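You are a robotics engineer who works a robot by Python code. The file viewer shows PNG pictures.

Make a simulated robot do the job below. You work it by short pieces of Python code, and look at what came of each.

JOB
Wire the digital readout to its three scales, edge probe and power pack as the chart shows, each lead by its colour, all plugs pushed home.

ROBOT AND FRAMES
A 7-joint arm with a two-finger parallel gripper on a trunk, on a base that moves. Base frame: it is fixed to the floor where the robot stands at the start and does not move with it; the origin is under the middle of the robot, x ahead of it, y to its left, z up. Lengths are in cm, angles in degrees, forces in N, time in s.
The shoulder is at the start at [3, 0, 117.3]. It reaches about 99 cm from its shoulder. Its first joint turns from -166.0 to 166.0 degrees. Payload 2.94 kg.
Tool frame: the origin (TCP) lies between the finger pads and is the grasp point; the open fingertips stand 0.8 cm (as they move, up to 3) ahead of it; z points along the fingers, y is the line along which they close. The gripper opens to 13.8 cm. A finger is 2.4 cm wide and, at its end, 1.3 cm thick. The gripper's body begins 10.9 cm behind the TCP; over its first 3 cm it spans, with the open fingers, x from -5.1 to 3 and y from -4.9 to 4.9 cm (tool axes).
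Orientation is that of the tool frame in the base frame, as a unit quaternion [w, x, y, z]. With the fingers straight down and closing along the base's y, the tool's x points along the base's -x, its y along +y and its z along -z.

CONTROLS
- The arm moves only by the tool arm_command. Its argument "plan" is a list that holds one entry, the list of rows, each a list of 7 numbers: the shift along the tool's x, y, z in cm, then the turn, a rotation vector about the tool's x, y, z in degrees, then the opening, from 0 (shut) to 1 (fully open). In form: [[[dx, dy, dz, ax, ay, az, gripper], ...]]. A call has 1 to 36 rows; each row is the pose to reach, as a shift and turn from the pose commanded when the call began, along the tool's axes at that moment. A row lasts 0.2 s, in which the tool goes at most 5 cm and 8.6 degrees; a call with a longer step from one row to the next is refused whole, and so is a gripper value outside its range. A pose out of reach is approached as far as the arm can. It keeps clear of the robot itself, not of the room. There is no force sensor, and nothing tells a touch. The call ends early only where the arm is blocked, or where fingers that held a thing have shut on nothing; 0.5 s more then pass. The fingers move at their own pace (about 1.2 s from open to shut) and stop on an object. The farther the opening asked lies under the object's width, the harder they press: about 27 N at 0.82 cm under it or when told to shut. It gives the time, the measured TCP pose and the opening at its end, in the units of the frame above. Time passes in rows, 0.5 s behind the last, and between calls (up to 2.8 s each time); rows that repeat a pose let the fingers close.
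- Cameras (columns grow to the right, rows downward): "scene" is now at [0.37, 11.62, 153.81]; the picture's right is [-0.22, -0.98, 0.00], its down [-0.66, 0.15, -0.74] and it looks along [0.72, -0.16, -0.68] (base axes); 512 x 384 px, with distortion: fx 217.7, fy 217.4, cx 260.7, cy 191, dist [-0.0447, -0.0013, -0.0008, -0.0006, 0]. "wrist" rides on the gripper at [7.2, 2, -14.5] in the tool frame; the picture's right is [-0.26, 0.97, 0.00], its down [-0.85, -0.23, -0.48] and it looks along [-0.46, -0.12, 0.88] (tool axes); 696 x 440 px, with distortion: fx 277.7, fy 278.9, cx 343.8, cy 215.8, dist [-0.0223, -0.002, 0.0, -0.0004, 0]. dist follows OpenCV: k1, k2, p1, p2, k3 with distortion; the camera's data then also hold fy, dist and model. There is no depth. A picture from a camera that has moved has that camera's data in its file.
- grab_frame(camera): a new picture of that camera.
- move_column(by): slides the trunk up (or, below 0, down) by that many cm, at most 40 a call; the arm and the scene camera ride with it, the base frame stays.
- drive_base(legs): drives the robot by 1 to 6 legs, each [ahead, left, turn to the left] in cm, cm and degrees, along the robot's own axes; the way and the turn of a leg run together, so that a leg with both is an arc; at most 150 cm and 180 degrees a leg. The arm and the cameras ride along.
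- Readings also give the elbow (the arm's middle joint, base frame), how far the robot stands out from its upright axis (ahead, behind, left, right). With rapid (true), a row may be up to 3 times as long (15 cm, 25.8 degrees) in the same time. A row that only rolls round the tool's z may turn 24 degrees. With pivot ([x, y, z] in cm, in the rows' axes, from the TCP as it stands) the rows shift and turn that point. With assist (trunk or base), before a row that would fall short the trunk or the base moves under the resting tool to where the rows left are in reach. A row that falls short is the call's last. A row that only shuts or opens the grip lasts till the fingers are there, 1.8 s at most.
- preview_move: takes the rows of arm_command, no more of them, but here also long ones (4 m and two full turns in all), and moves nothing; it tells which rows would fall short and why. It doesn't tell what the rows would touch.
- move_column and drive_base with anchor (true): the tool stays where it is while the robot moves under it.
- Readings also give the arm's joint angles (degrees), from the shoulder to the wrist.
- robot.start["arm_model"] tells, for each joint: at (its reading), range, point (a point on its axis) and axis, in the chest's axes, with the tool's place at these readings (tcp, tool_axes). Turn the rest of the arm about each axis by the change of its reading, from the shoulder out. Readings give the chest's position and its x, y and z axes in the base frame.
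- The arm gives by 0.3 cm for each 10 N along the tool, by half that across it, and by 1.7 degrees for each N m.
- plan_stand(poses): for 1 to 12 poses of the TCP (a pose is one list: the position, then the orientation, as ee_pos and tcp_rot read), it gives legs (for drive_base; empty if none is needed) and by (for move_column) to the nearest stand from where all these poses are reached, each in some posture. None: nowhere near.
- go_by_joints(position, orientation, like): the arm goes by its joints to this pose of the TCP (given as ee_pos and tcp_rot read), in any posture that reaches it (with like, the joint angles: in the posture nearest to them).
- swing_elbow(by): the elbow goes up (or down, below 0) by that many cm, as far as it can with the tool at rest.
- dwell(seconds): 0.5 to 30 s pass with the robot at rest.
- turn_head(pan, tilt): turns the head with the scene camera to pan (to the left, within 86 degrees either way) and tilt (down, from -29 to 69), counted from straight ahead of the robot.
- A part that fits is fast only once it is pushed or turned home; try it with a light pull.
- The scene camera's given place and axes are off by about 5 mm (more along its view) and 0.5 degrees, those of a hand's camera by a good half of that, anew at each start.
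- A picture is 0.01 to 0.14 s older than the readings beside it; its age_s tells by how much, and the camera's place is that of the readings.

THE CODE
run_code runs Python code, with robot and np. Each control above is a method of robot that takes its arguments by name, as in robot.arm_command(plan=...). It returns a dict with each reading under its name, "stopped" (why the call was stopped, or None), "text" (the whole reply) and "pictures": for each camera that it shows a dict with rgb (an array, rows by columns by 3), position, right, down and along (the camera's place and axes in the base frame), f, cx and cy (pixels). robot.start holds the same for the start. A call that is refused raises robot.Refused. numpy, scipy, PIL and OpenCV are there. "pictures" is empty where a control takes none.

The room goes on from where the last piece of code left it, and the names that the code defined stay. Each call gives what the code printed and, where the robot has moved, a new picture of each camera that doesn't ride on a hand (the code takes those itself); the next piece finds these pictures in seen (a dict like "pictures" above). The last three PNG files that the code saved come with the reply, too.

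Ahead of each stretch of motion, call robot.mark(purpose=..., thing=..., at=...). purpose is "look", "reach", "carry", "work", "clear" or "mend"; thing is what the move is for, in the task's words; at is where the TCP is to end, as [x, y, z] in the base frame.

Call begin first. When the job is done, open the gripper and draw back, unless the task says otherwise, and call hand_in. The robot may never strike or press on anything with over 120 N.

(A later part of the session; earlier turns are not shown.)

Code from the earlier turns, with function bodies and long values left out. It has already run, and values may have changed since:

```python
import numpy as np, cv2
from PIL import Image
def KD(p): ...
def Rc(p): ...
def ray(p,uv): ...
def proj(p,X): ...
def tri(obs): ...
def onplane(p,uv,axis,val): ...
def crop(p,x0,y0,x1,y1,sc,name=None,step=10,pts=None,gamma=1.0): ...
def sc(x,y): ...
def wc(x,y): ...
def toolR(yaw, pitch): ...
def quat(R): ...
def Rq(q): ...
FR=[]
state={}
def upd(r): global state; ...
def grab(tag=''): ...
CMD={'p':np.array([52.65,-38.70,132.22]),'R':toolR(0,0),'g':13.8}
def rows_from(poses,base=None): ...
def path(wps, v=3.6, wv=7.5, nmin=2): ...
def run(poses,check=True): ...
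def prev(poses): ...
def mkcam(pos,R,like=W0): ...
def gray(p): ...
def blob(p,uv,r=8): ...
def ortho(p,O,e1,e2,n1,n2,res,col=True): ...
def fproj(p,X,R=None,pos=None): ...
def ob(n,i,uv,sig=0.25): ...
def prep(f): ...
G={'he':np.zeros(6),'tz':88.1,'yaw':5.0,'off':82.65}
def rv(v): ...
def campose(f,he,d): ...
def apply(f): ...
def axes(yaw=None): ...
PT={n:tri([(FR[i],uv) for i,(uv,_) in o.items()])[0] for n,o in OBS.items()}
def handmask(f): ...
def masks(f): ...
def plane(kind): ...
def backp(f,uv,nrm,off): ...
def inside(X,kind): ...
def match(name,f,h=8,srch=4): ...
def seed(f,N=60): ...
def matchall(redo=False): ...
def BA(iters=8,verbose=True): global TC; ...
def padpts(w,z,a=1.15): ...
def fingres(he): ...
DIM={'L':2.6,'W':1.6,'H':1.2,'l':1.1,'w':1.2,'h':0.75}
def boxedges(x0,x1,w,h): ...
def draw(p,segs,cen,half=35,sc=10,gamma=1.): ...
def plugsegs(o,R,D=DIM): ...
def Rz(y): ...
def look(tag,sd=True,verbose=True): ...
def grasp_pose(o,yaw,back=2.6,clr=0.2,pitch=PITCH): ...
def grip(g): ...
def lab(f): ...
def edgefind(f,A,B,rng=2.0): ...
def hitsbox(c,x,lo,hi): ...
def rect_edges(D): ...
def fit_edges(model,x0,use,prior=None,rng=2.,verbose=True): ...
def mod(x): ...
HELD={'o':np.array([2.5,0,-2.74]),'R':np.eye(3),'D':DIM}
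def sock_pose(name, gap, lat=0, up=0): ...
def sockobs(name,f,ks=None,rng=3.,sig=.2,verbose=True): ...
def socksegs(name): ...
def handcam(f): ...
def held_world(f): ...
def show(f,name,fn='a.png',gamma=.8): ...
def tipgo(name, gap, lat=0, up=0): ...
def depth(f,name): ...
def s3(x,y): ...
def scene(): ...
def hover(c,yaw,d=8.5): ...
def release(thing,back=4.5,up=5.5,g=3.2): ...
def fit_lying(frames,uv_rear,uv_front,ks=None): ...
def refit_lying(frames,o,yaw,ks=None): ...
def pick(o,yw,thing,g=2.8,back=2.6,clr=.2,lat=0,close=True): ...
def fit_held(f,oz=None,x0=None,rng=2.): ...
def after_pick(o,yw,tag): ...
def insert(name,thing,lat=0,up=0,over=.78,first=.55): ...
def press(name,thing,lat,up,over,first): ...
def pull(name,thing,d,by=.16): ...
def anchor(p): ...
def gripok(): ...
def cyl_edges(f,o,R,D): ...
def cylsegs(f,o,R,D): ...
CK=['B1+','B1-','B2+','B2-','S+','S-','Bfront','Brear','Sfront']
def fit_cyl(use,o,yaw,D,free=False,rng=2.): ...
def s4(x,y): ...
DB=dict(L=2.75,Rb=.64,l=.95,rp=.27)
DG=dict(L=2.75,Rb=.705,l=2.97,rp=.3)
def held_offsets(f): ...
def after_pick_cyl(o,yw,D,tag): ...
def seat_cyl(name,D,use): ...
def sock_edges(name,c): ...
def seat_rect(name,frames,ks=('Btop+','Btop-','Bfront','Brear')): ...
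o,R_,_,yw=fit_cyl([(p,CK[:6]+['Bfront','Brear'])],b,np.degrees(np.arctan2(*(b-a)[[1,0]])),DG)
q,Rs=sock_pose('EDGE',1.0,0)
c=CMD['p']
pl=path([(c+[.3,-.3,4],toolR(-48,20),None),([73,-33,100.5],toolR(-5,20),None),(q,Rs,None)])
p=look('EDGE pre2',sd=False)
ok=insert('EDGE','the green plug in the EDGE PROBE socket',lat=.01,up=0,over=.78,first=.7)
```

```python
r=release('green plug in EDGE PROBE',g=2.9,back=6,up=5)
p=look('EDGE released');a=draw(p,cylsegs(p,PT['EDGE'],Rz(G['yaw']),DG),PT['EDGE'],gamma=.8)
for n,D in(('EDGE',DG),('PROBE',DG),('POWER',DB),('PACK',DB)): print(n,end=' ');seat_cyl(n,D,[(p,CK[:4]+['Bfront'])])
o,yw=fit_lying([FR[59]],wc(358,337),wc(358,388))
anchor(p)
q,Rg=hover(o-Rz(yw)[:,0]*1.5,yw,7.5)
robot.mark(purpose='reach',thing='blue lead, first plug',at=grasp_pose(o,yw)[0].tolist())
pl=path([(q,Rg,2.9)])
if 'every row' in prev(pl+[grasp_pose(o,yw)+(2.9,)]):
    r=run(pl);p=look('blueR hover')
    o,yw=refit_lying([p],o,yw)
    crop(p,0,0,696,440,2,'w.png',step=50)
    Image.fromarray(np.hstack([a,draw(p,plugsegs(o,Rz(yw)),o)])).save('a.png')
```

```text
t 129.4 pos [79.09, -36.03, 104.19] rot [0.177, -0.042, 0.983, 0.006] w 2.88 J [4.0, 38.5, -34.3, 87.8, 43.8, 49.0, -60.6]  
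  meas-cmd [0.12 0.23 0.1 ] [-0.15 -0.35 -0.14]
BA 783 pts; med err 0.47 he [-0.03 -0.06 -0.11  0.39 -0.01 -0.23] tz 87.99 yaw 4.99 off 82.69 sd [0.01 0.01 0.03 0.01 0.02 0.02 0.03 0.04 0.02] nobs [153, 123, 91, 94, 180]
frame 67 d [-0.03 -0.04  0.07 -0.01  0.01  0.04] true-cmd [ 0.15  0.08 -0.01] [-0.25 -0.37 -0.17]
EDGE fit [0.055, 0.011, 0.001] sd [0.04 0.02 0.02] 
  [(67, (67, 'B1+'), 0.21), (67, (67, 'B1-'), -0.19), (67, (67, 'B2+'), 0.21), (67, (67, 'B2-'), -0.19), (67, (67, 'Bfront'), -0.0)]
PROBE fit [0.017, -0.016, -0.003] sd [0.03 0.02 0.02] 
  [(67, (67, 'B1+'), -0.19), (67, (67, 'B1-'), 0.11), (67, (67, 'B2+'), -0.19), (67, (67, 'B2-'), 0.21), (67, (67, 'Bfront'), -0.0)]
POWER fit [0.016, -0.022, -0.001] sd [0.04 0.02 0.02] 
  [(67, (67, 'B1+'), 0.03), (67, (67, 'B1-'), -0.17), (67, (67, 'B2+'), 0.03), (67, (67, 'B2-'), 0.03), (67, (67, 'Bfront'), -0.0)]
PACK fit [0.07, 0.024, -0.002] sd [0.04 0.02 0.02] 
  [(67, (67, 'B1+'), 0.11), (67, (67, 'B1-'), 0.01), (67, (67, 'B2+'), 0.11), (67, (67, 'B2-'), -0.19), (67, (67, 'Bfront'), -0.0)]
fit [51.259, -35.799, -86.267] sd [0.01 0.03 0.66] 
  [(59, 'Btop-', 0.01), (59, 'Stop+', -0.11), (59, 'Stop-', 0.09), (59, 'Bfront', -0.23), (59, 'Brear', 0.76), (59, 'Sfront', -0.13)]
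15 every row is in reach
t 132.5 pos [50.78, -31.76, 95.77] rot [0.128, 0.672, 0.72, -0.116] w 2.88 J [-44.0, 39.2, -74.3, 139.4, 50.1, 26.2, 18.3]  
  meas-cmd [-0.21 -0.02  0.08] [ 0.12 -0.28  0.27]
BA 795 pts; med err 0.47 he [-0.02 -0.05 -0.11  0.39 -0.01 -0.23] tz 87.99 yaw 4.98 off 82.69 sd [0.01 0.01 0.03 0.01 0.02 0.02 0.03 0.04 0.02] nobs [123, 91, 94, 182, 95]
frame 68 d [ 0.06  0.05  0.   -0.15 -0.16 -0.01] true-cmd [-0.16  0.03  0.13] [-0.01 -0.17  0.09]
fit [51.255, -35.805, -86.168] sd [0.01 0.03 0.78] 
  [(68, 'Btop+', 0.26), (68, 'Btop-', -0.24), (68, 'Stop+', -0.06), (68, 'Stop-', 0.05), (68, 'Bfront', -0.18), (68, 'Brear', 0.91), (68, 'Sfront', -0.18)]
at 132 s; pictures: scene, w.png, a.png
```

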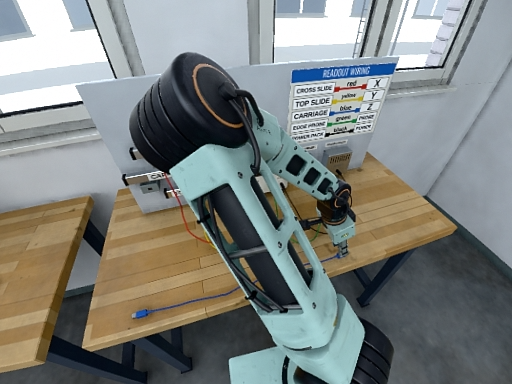

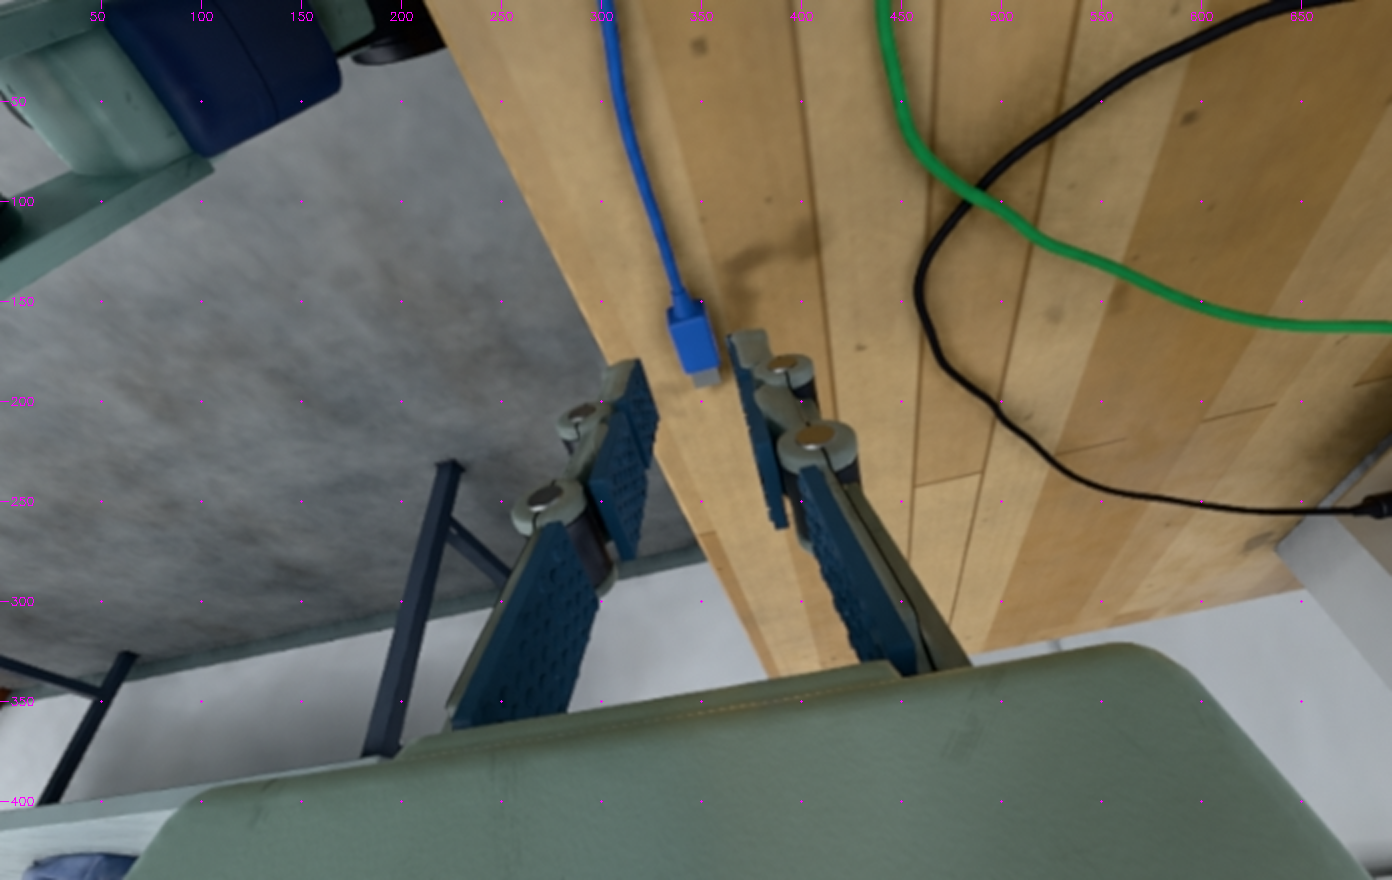

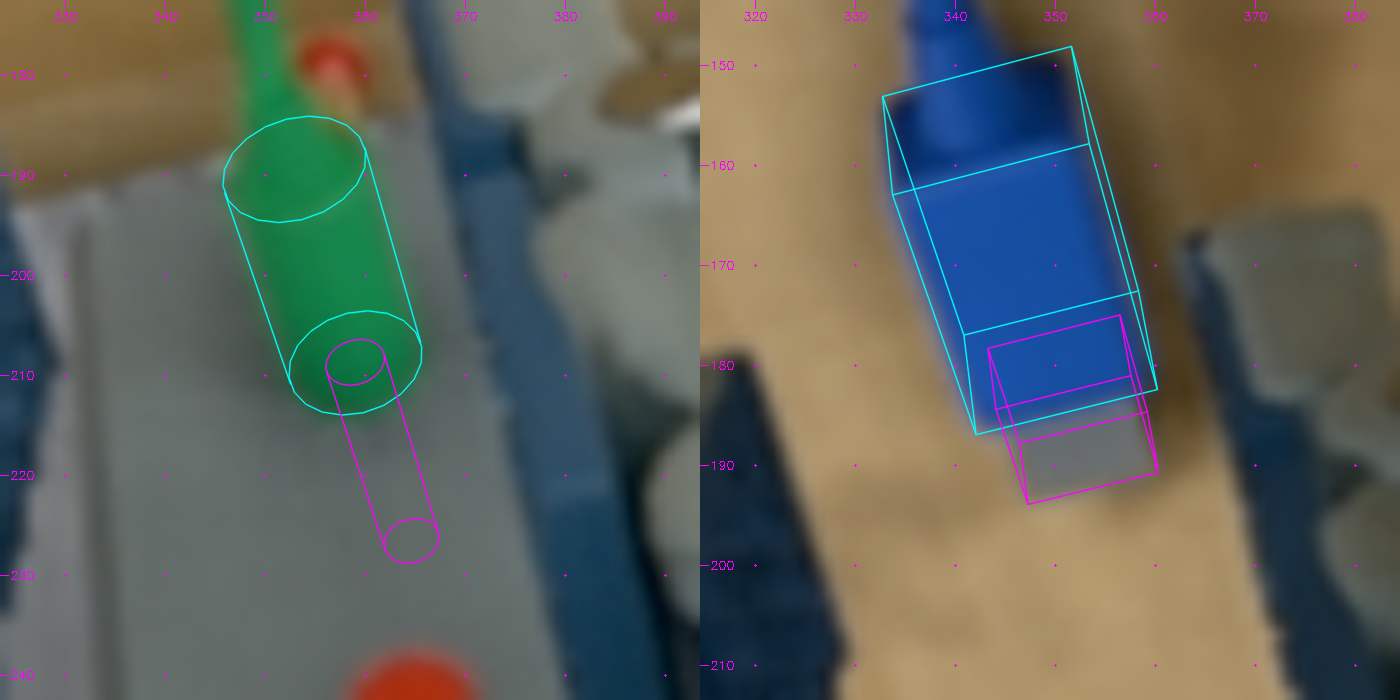

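```python
r=pick(o,yw,'blue lead, first plug',g=2.9)
p=after_pick(o,yw,'blueR held');show(p,None,'h.png')
if gripok():
    anchor(p);q,Rs=sock_pose('Z',1.1,0)
    robot.mark(purpose='carry',thing='blue plug to the readout Z socket',at=q.tolist())
    c=CMD['p']
    pl=path([(c+[.8,.8,4.5],toolR(-84,20),None),([60,-27,102.5],toolR(-66,20),None),([71,-18.5,103],toolR(-30,20),None),([77.8,-13.5,99.5],toolR(2,20),None),(q,Rs,None)])
    if 'every row' in prev(pl):
        r=run(pl); p=look('Z pre')
        crop(p,0,0,696,440,2,'w.png',step=50);held_offsets(p);show(p,'Z')
```

```text
t 134.5 pos [51.17, -33.11, 91.33] rot [0.127, 0.672, 0.72, -0.118] w 1.63 J [-30.3, 39.7, -59.1, 138.4, 58.0, 17.7, 11.2]  
  meas-cmd [ 0.09  0.1  -0.09] [ 0.04 -0.04  0.13]
BA 799 pts; med err 0.47 he [-0.02 -0.05 -0.11  0.39 -0.02 -0.23] tz 87.99 yaw 4.98 off 82.69 sd [0.01 0.01 0.03 0.01 0.02 0.02 0.03 0.04 0.02] nobs [91, 94, 182, 99, 60]
frame 69 d [ 0.06  0.   -0.02 -0.11  0.03  0.06] true-cmd [-0.02  0.12  0.03] [-0.05  0.02 -0.02]
fit [2.726, 0.037] sd [0.02 0.02] 
  [(69, 'Btop-', 0.83), (69, 'Stop-', 0.03), (69, 'Bfront', 0.09), (69, 'Sfront', -0.11)]
HELD [ 2.73  0.04 -2.8 ] [0.   0.05 0.  ]
edge offsets px {'Btop-': -0.8, 'Stop-': -0.1, 'Brear': -1.3, 'Bfront': -0.1, 'Sfront': 0.1}
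17 every row is in reach
t 138.5 pos [79.29, -13.06, 96.73] rot [0.175, -0.042, 0.984, 0.008] w 1.63 J [-24.1, 37.9, -34.6, 104.3, 48.6, 30.6, -45.7]  
  meas-cmd [ 0.17  0.09 -0.27] [ 0.07 -0.12 -0.08]
BA 807 pts; med err 0.47 he [-0.02 -0.05 -0.11  0.39 -0.02 -0.23] tz 87.99 yaw 4.98 off 82.69 sd [0.01 0.01 0.03 0.01 0.02 0.02 0.03 0.04 0.02] nobs [95, 184, 99, 60, 109]
frame 70 d [ 0.04  0.12 -0.04  0.03  0.05 -0.  ] true-cmd [ 0.14  0.04 -0.32] [ 0.01 -0.2  -0.07]
edge offsets px {'Btop-': -0.9, 'Stop-': -0.2, 'Brear': 1.1, 'Bfront': -0.3, 'Sfront': 2.4}
tip rel. socket (in, left, up) [-0.95  0.02 -0.3 ] ang [-0.01 -0.2  -0.07]
at 138 s; pictures: scene, h.png, w.png, a.png
```

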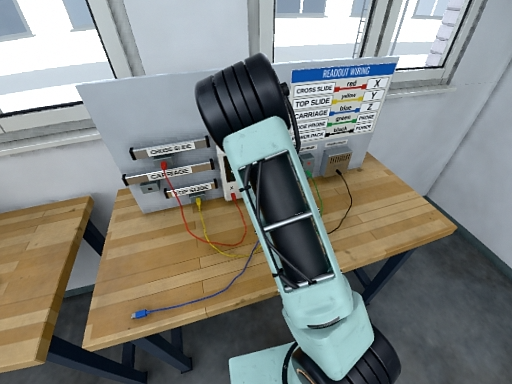

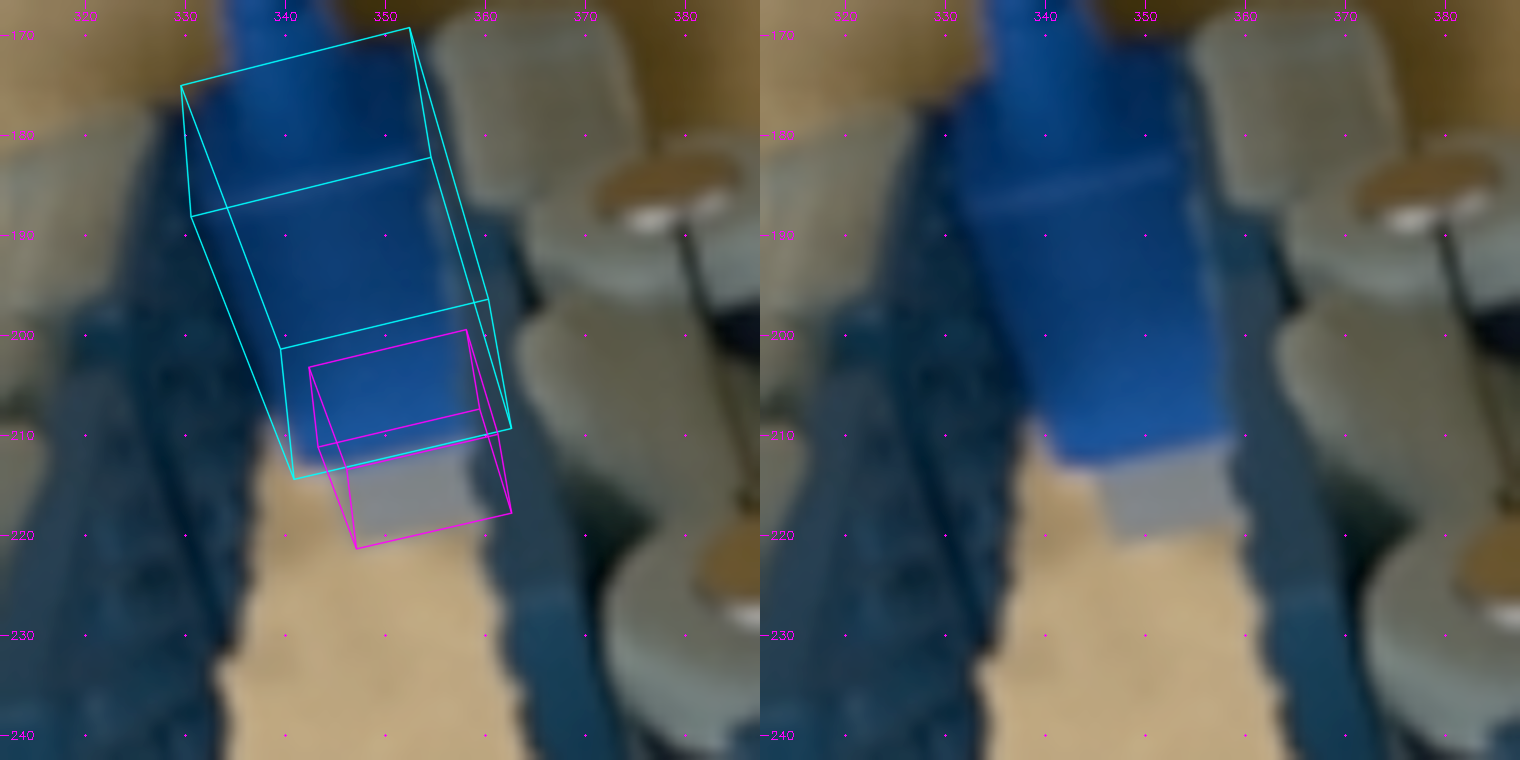

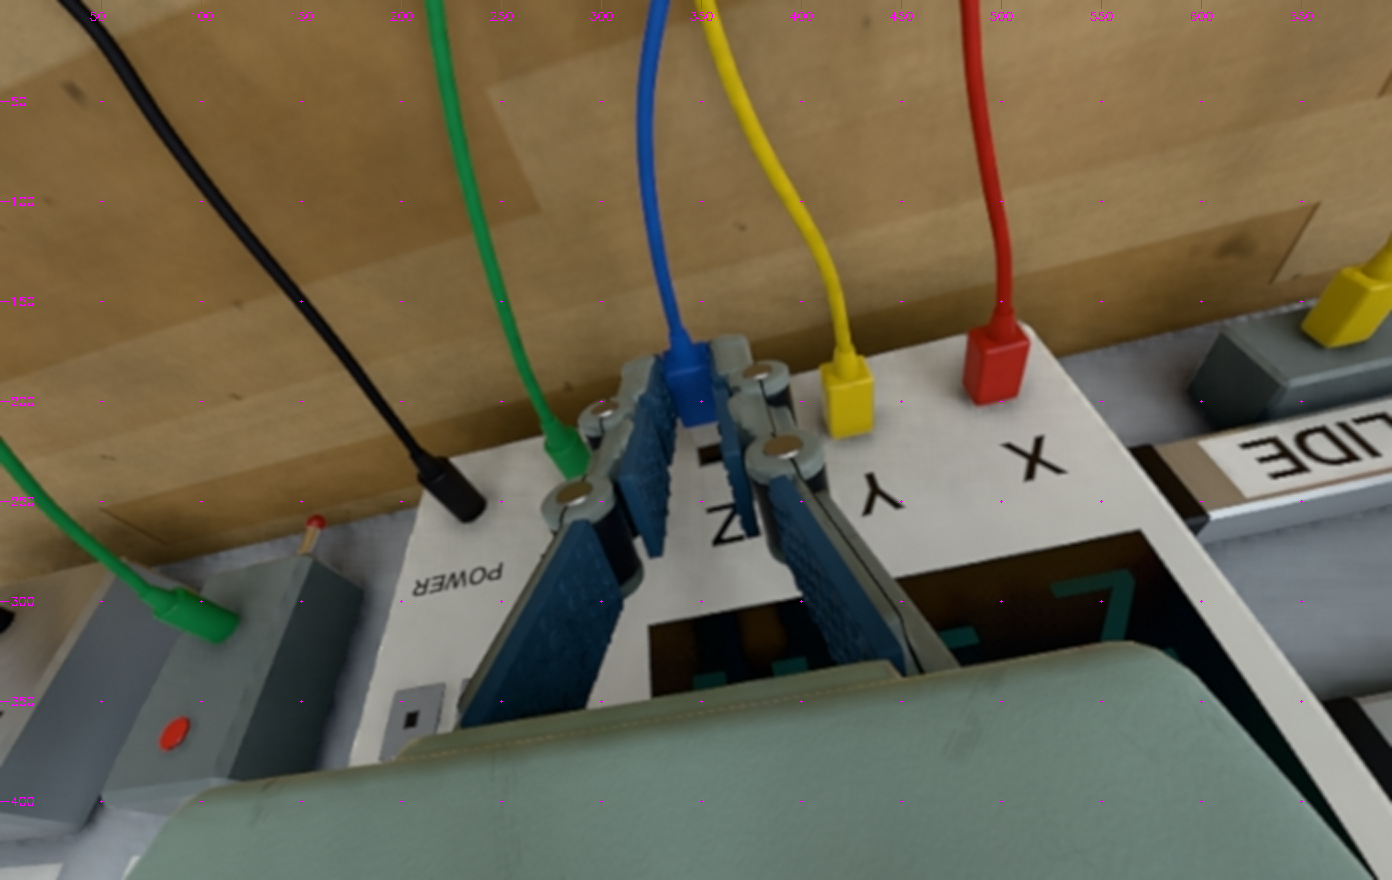

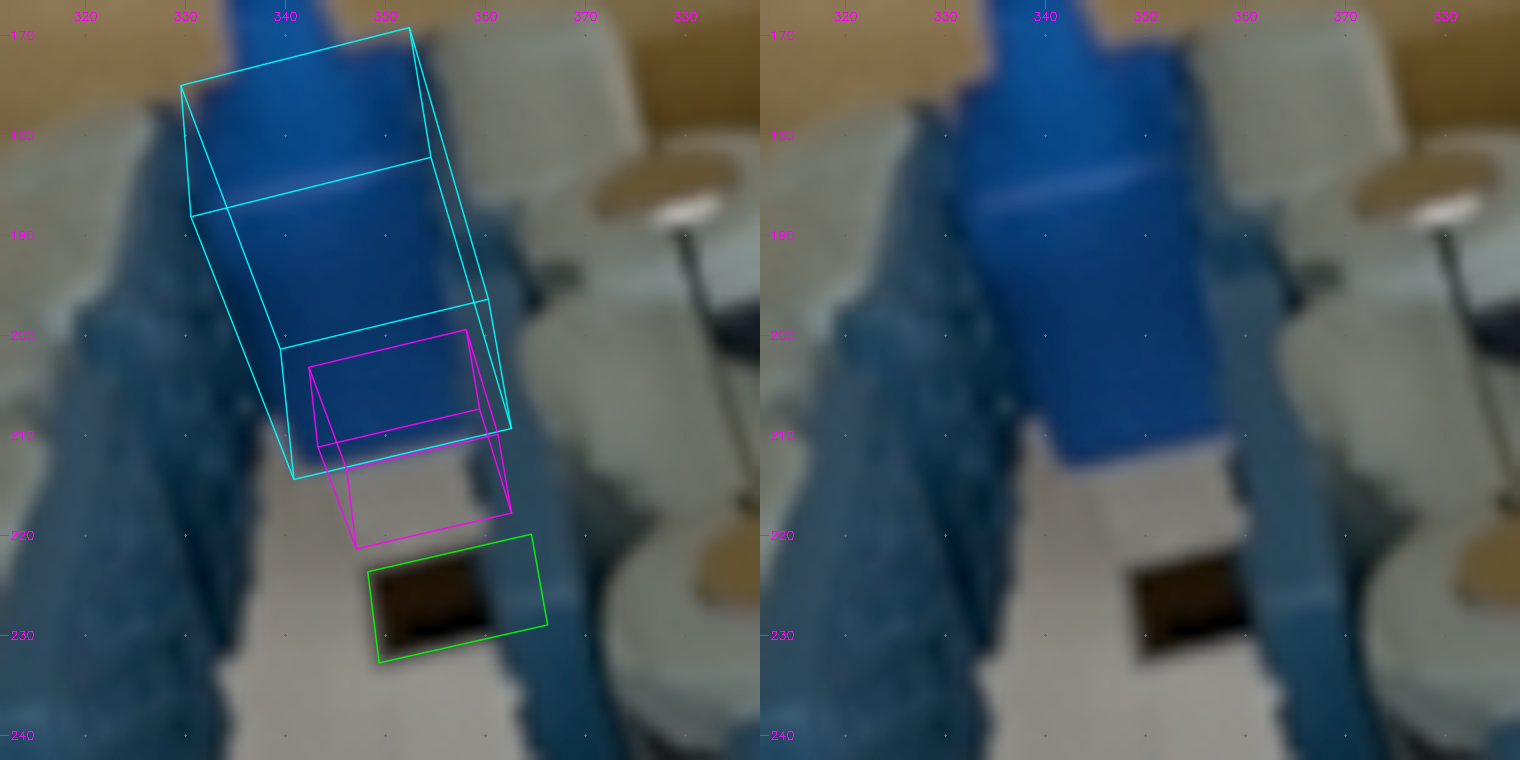

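```python
p=look('Z pre2',sd=False);sockobs('Z',p,['top','bot','-']);BA(3,False);print(depth(p,'Z'))
for n in('X','Y'): seat_rect(n,[p],('Btop+','Btop-','Bfront'))
seat_rect('TOP',[p],('Btop+','Bfront'))
anchor(p)
r=run([tipgo('Z',.65,0,-.12),tipgo('Z',.38,0,-.03)])
p=look('Z mouth',sd=False,verbose=False);d=depth(p,'Z');print(d)
if abs(d[1])<.12 and abs(d[2])<.15:
    ok=insert('Z','the blue plug in the Z socket',up=-.01);print(ok)
```

```text
BA 809 pts; med err 0.47 he [-0.02 -0.05 -0.11  0.39 -0.01 -0.23] tz 87.99 yaw 4.98 off 82.69 sd [0.01 0.01 0.03 0.01 0.02 0.02 0.03 0.04 0.02] nobs [184, 99, 60, 110, 112]
frame 71 d [ 0.04  0.12 -0.04  0.04  0.06  0.01] true-cmd [ 0.14  0.03 -0.32] [ 0.02 -0.2  -0.06]
fit [-0.008, -0.009] sd [0.02 0.02] 
  [(71, 'top', -0.1), (71, 'bot', 0.1), (71, '-', -0.0)]
[-0.95  0.02 -0.3 ]
X fit [-0.083, -0.118, -0.007] sd [0.04 0.02 0.02] 
  [(71, 'Btop+', -0.45), (71, 'Btop-', 0.15), (71, 'Bfront', 0.0)]
Y fit [-0.043, -0.042, -0.003] sd [0.04 0.02 0.02] 
  [(71, 'Btop+', -0.4), (71, 'Btop-', 0.2), (71, 'Bfront', 0.0)]
TOP fit [0.004, -0.062, -0.012] sd [0.04 0.05 0.02] 
  [(71, 'Btop+', -0.12), (71, 'Bfront', -0.0)]
t 139.2 pos [79.64, -13.03, 97.16] rot [0.177, -0.041, 0.983, 0.009] w 1.63 J [-24.1, 38.3, -35.2, 102.8, 47.9, 31.8, -44.7]  
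  meas-cmd [-0.2   0.06  0.2 ] [ 0.21 -0.36 -0.17]
frame 72 d [-0.13 -0.04 -0.06 -0.04  0.07 -0.07] true-cmd [ 0.05 -0.12  0.18] [-0.01 -0.22 -0.18]
[-0.33 -0.14  0.16]
at 139 s; pictures: scene
```

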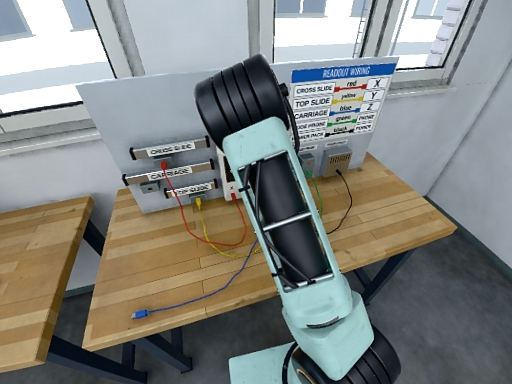

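```python
p=look('Z mouth2',sd=False,verbose=False);d=depth(p,'Z');print(d)
anchor(p)
r=run([tipgo('Z',.25,d[1]*.4,d[2]*.45)])
p=look('Z mouth3',sd=False,verbose=False);d=depth(p,'Z');print(d);show(p,'Z','m.png')
if abs(d[1])<.08 and abs(d[2])<.1:
    ok=insert('Z','the blue plug in the Z socket',lat=d[1]*.3,up=d[2]*.3);print(ok)
```

```text
frame 73 d [-0.13 -0.04 -0.05 -0.04  0.08 -0.07] true-cmd [ 0.05 -0.12  0.18] [-0.01 -0.21 -0.17]
[-0.33 -0.14  0.16]
t 139.8 pos [79.95, -12.79, 96.96] rot [0.174, -0.041, 0.984, 0.008] w 1.63 J [-24.2, 38.4, -35.0, 102.8, 48.0, 31.6, -44.6]  
  meas-cmd [-0.03  0.34 -0.11] [ 0.09 -0.   -0.2 ]
frame 74 d [-0.09  0.06 -0.01  0.08  0.05 -0.02] true-cmd [-0.06  0.04 -0.05] [-0.01 -0.19 -0.17]
[-0.3  -0.02  0.03]
tip rel. socket (in, left, up) [-0.3  -0.02  0.03] ang [-0.03 -0.18 -0.17]
t 140.7 pos [80.47, -12.99, 96.95] rot [0.172, -0.043, 0.984, 0.009] w 1.59 J [-23.9, 39.6, -35.2, 100.8, 47.4, 33.2, -43.7]  
  meas-cmd [-0.3   0.02 -0.06] [0.15 0.22 0.05]
frame 75 d [ 0.06  0.04 -0.05  0.03  0.08  0.07] true-cmd [-0.23 -0.04 -0.03] [0.06 0.28 0.05]
entered [ 0.31 -0.02 -0.03]
edge offsets px {'Btop-': -1.0, 'Stop-': -0.6, 'Brear': 1.0, 'Bfront': -0.1, 'Sfront': -0.7}
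t 141.8 pos [81.44, -12.87, 97.04] rot [0.165, -0.045, 0.985, 0.009] w 1.59 J [-23.7, 41.4, -35.6, 97.6, 46.3, 35.4, -41.9]  
  meas-cmd [-0.73  0.02  0.03] [0.07 1.03 0.28]
frame 76 d [ 0.06 -0.06 -0.06 -0.06  0.06 -0.06] true-cmd [-0.73 -0.1   0.01] [0.01 0.94 0.19]
pressed [ 1.18 -0.03 -0.04]
edge offsets px {'Btop-': -0.8, 'Stop-': None, 'Brear': 0.9, 'Bfront': 0.2, 'Sfront': None}
t 142.5 pos [81.3, -12.91, 96.87] rot [0.174, -0.045, 0.984, 0.009] w 1.59 J [-23.3, 40.3, -34.7, 99.4, 47.2, 33.3, -43.4]  
  meas-cmd [ 0.06  0.08 -0.09] [ 0.12 -0.    0.27]
frame 77 d [ 0.04  0.11 -0.01 -0.03  0.04  0.11] true-cmd [ 0.16 -0.01  0.  ] [ 0.05 -0.05  0.21]
pulled [ 1.18 -0.03 -0.03]
edge offsets px {'Btop-': -0.9, 'Stop-': None, 'Brear': 1.0, 'Bfront': 0.2, 'Sfront': None}
tip rel. socket (in, left, up) [ 1.18 -0.03 -0.03] ang [ 0.05 -0.05  0.21]
True
at 142 s; pictures: scene, m.png, a.png
```

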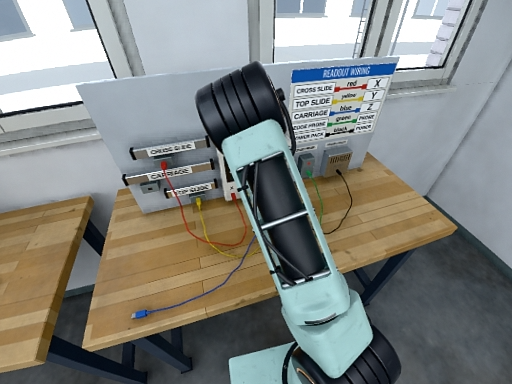

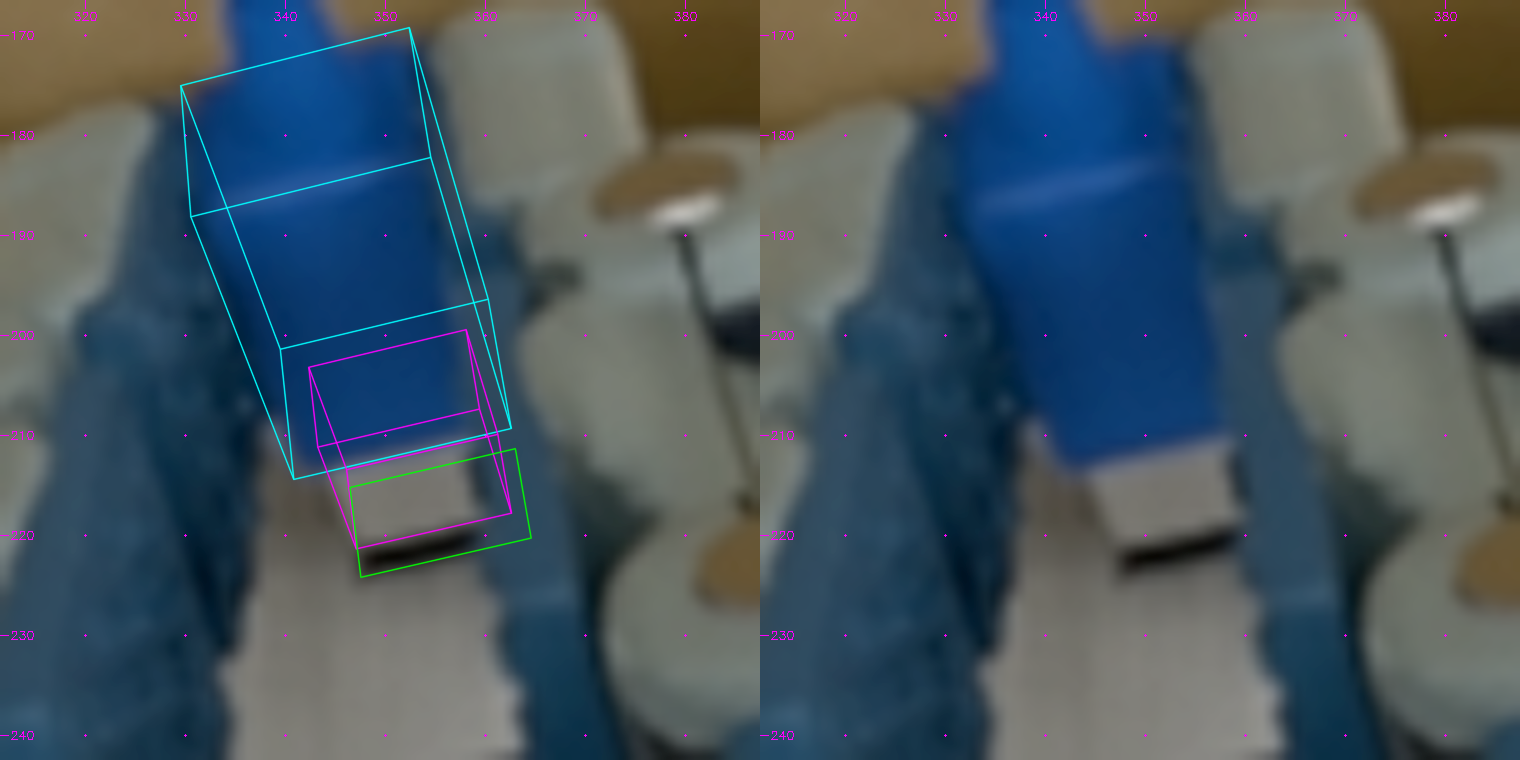

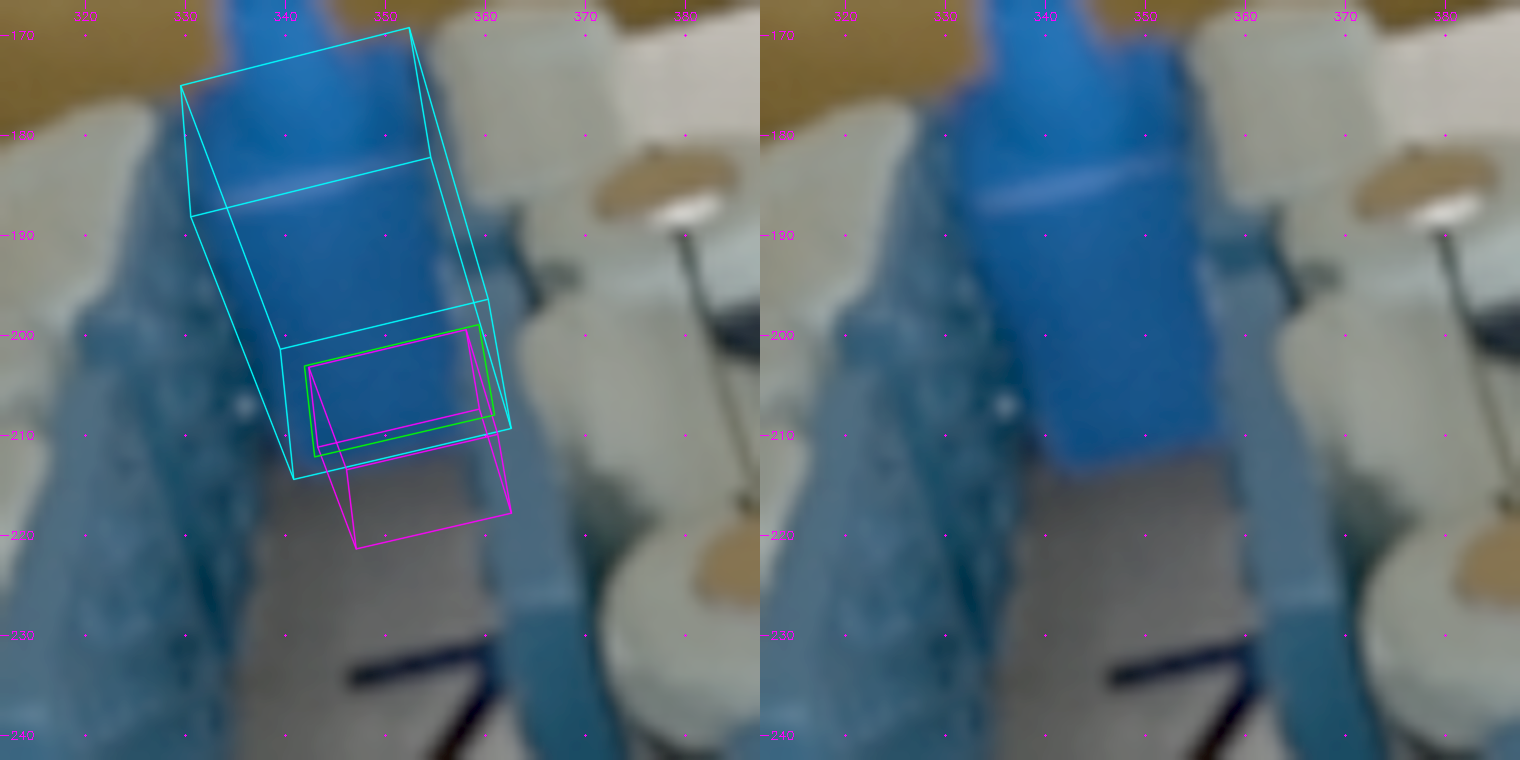

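```python
r=release('blue plug in Z',g=3.0)
p=look('Z released')
def seat5(name,frames):
    n_,l_,u_=axes();L,W,H=DIM['L'],DIM['W']-.06,DIM['H']-.04;R0=Rz(G['yaw']);use=[];EE={}
    for f in frames:
        c=R0.T@(f['position']-PT[name]);ks=[]
        for sg in(1,-1):
            zz=-H/2 if sg*c[1]>W/2+1.5 else H/2
            for j,(a,b) in enumerate(((-L+.25,-L/2),(-L/2,-.25))): EE[(f['id'],sg,j)]=np.array([[a,sg*W/2,zz],[b,sg*W/2,zz]]);ks.append((f['id'],sg,j))
        EE[(f['id'],'F')]=np.array([[0,-.5,H/2],[0,.5,H/2]]);ks.append((f['id'],'F'));use.append((f,ks))
    def un(x): return PT[name]+R0@x[:3],R0@rv([0,x[3],x[4]])
    def mod(x): o,R=un(x);return {k:o+v@R.T for k,v in EE.items()}
    x=fit_edges(mod,np.zeros(5),use,[.3,.05,.04,4,4],2.5,False);print(name,[f['id'] for f in frames],'in,left,up,pitch,yaw',x.round(3).tolist());return un(x)
seat5('X',[FR[i] for i in(29,32,36,46)]);oX,RX=seat5('X',[FR[i] for i in(54,58,71,77,78)])
seat5('Y',[FR[i] for i in(21,32,36,46)]);seat5('Y',[FR[i] for i in(54,58,71,77)]);seat5('Z',[p])
Image.fromarray(np.vstack([np.hstack([draw(FR[i],plugsegs(PT[n],Rz(G['yaw']))[:12],PT[n]-[1,0,0],half=30,sc=8) for i in(32,71,77)]) for n in 'XY'])).save('a.png')
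crop(p,0,0,696,440,2,'w.png',step=50);
```

```text
t 144.4 pos [76.87, -13.35, 102.45] rot [0.175, -0.045, 0.984, 0.01] w 3.03 J [-29.9, 30.1, -41.7, 107.4, 42.1, 35.4, -41.5]  
  meas-cmd [ 0.11  0.03 -0.01] [ 0.24 -0.11  0.29]
BA 815 pts; med err 0.47 he [-0.02 -0.05 -0.11  0.39 -0.01 -0.23] tz 88.00 yaw 4.98 off 82.69 sd [0.01 0.01 0.03 0.01 0.02 0.02 0.03 0.04 0.02] nobs [103, 101, 97, 92, 140]
frame 78 d [-0.04 -0.01  0.06  0.05 -0.09 -0.08] true-cmd [ 0.09 -0.07  0.12] [ 0.06 -0.13  0.17]
X [29, 32, 36, 46] in,left,up,pitch,yaw [-0.057, 0.01, -0.005, 0.953, -1.078]
X [54, 58, 71, 77, 78] in,left,up,pitch,yaw [0.015, 0.008, -0.031, -4.226, -1.161]
Y [21, 32, 36, 46] in,left,up,pitch,yaw [-0.024, 0.008, -0.005, -0.339, 0.074]
Y [54, 58, 71, 77] in,left,up,pitch,yaw [0.007, -0.028, -0.006, -2.252, -1.09]
Z [78] in,left,up,pitch,yaw [-0.03, -0.004, 0.001, 0.267, -0.351]
at 144 s; pictures: scene, a.png, w.png
```

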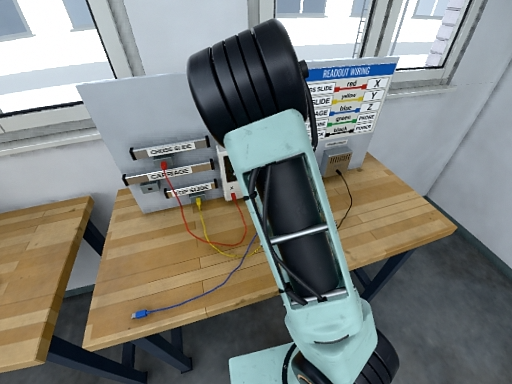

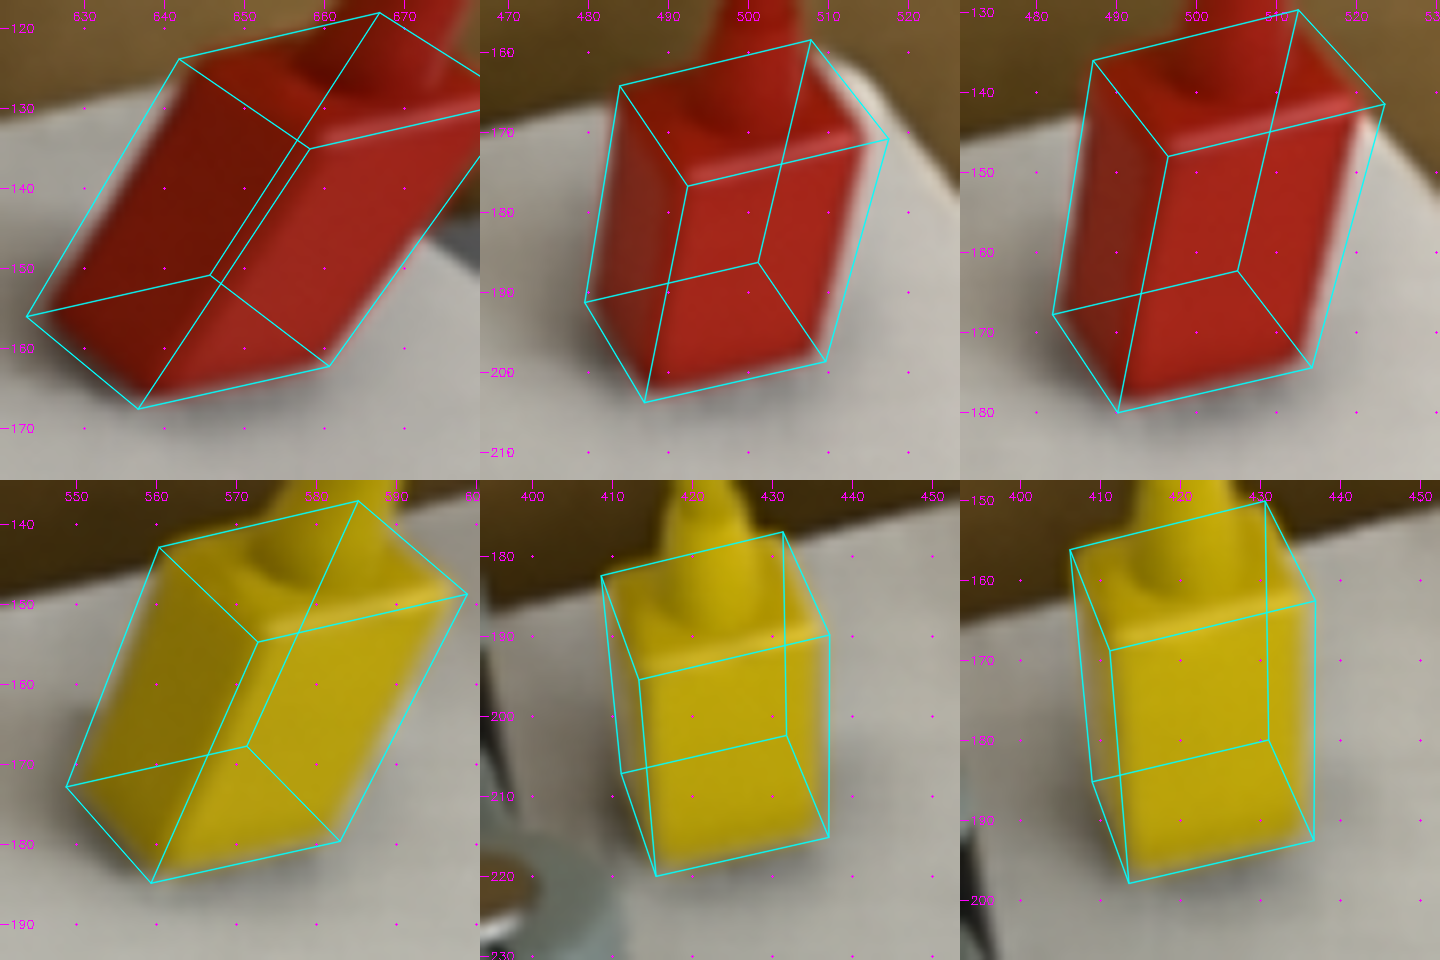

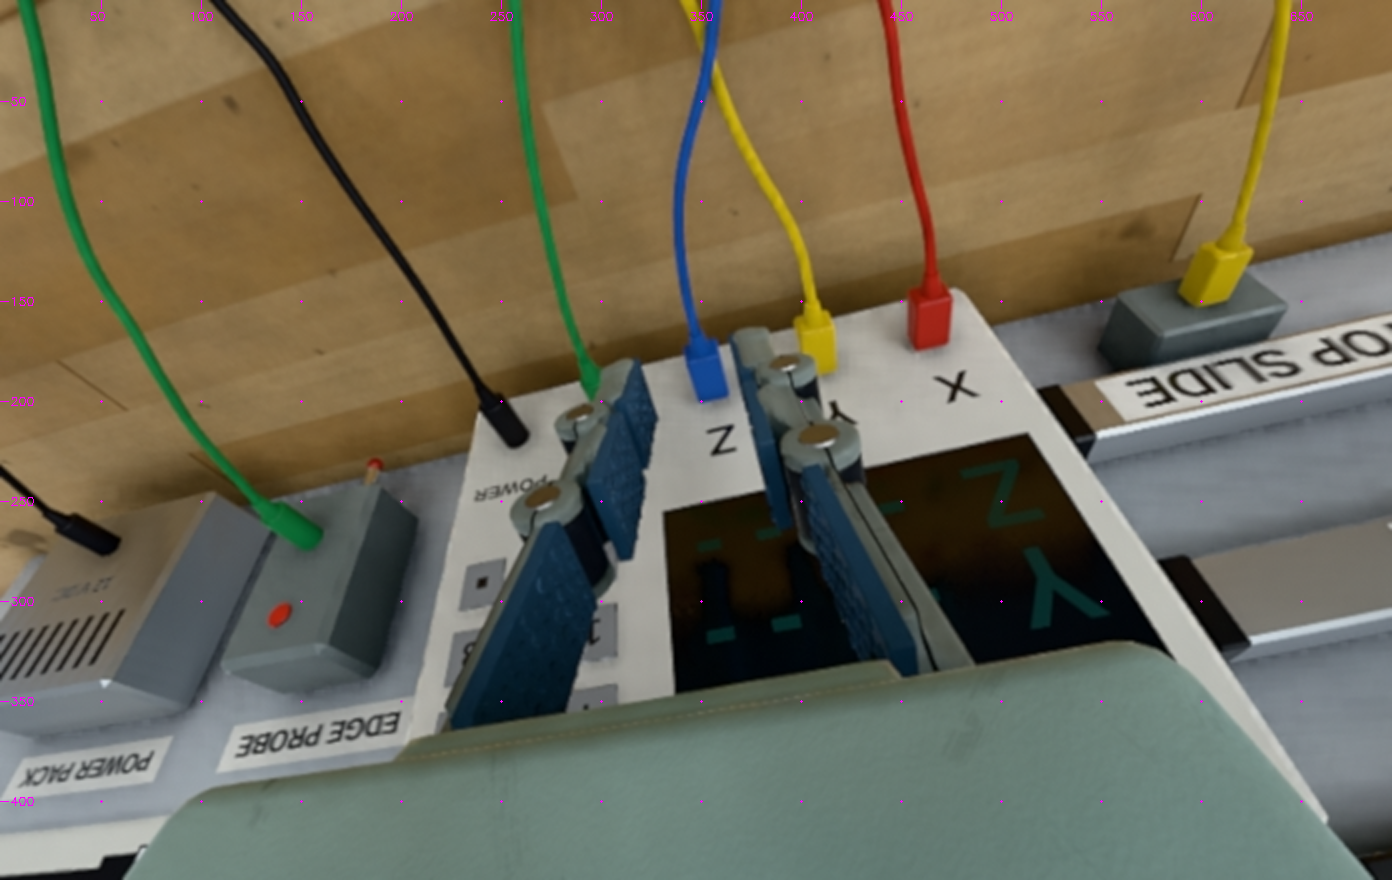

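```python
o,yw=fit_lying([FR[51]],wc(985,68),wc(976,156))
S=scene();print('scene check',fproj(S,o-Rz(yw)[:,0]*1.3))
Image.fromarray(draw(S,plugsegs(o,Rz(yw)),o,half=25)).save('s.png')
anchor(FR[-1])
q,Rg=hover(o-Rz(yw)[:,0]*1.5,yw,7.5)
robot.mark(purpose='reach',thing='blue lead, second plug',at=grasp_pose(o,yw)[0].tolist())
pl=path([([59,0,103],toolR(48,20),2.9),(q,Rg,2.9)],v=4)
if 'every row' in prev(pl+[grasp_pose(o,yw)+(2.9,)]):
    r=run(pl);p=look('blueL hover')
    o,yw=refit_lying([p],o,yw)
    crop(p,0,0,696,440,2,'w.png',step=50)
    Image.fromarray(draw(p,plugsegs(o,Rz(yw)),o)).save('a.png')
```

```text
fit [45.772, 29.809, 95.99] sd [0.01 0.01 0.69] 
  [(51, 'Btop+', -0.0), (51, 'Stop+', 0.25), (51, 'Stop-', -0.25), (51, 'Bfront', 0.14), (51, 'Brear', -0.05), (51, 'Sfront', -0.06)]
scene check [[142.61 313.62]]
17 every row is in reach
t 148.1 pos [45.92, 25.88, 95.67] rot [-0.117, 0.731, -0.659, -0.129] w 3.03 J [-53.1, 23.0, -6.1, 125.7, 45.6, 24.5, -89.0]  
  meas-cmd [-0.28  0.11 -0.04] [ 0.08 -0.05 -0.07]
BA 827 pts; med err 0.47 he [-0.02 -0.05 -0.12  0.39 -0.01 -0.23] tz 88.00 yaw 4.98 off 82.69 sd [0.01 0.01 0.03 0.01 0.02 0.02 0.03 0.04 0.02] nobs [101, 97, 92, 140, 55]
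frame 79 d [ 0.03 -0.08 -0.04 -0.12 -0.05 -0.03] true-cmd [-0.18  0.05 -0.13] [ 0.12 -0.1  -0.06]
fit [45.767, 29.962, 93.126] sd [0.01 0.02 0.85] 
  [(79, 'Btop+', 0.32), (79, 'Btop-', -0.29), (79, 'Stop+', -0.01), (79, 'Stop-', -0.01), (79, 'Bfront', -0.11), (79, 'Brear', 0.09), (79, 'Sfront', -0.01)]
at 148 s; pictures: scene, s.png, w.png, a.png
```

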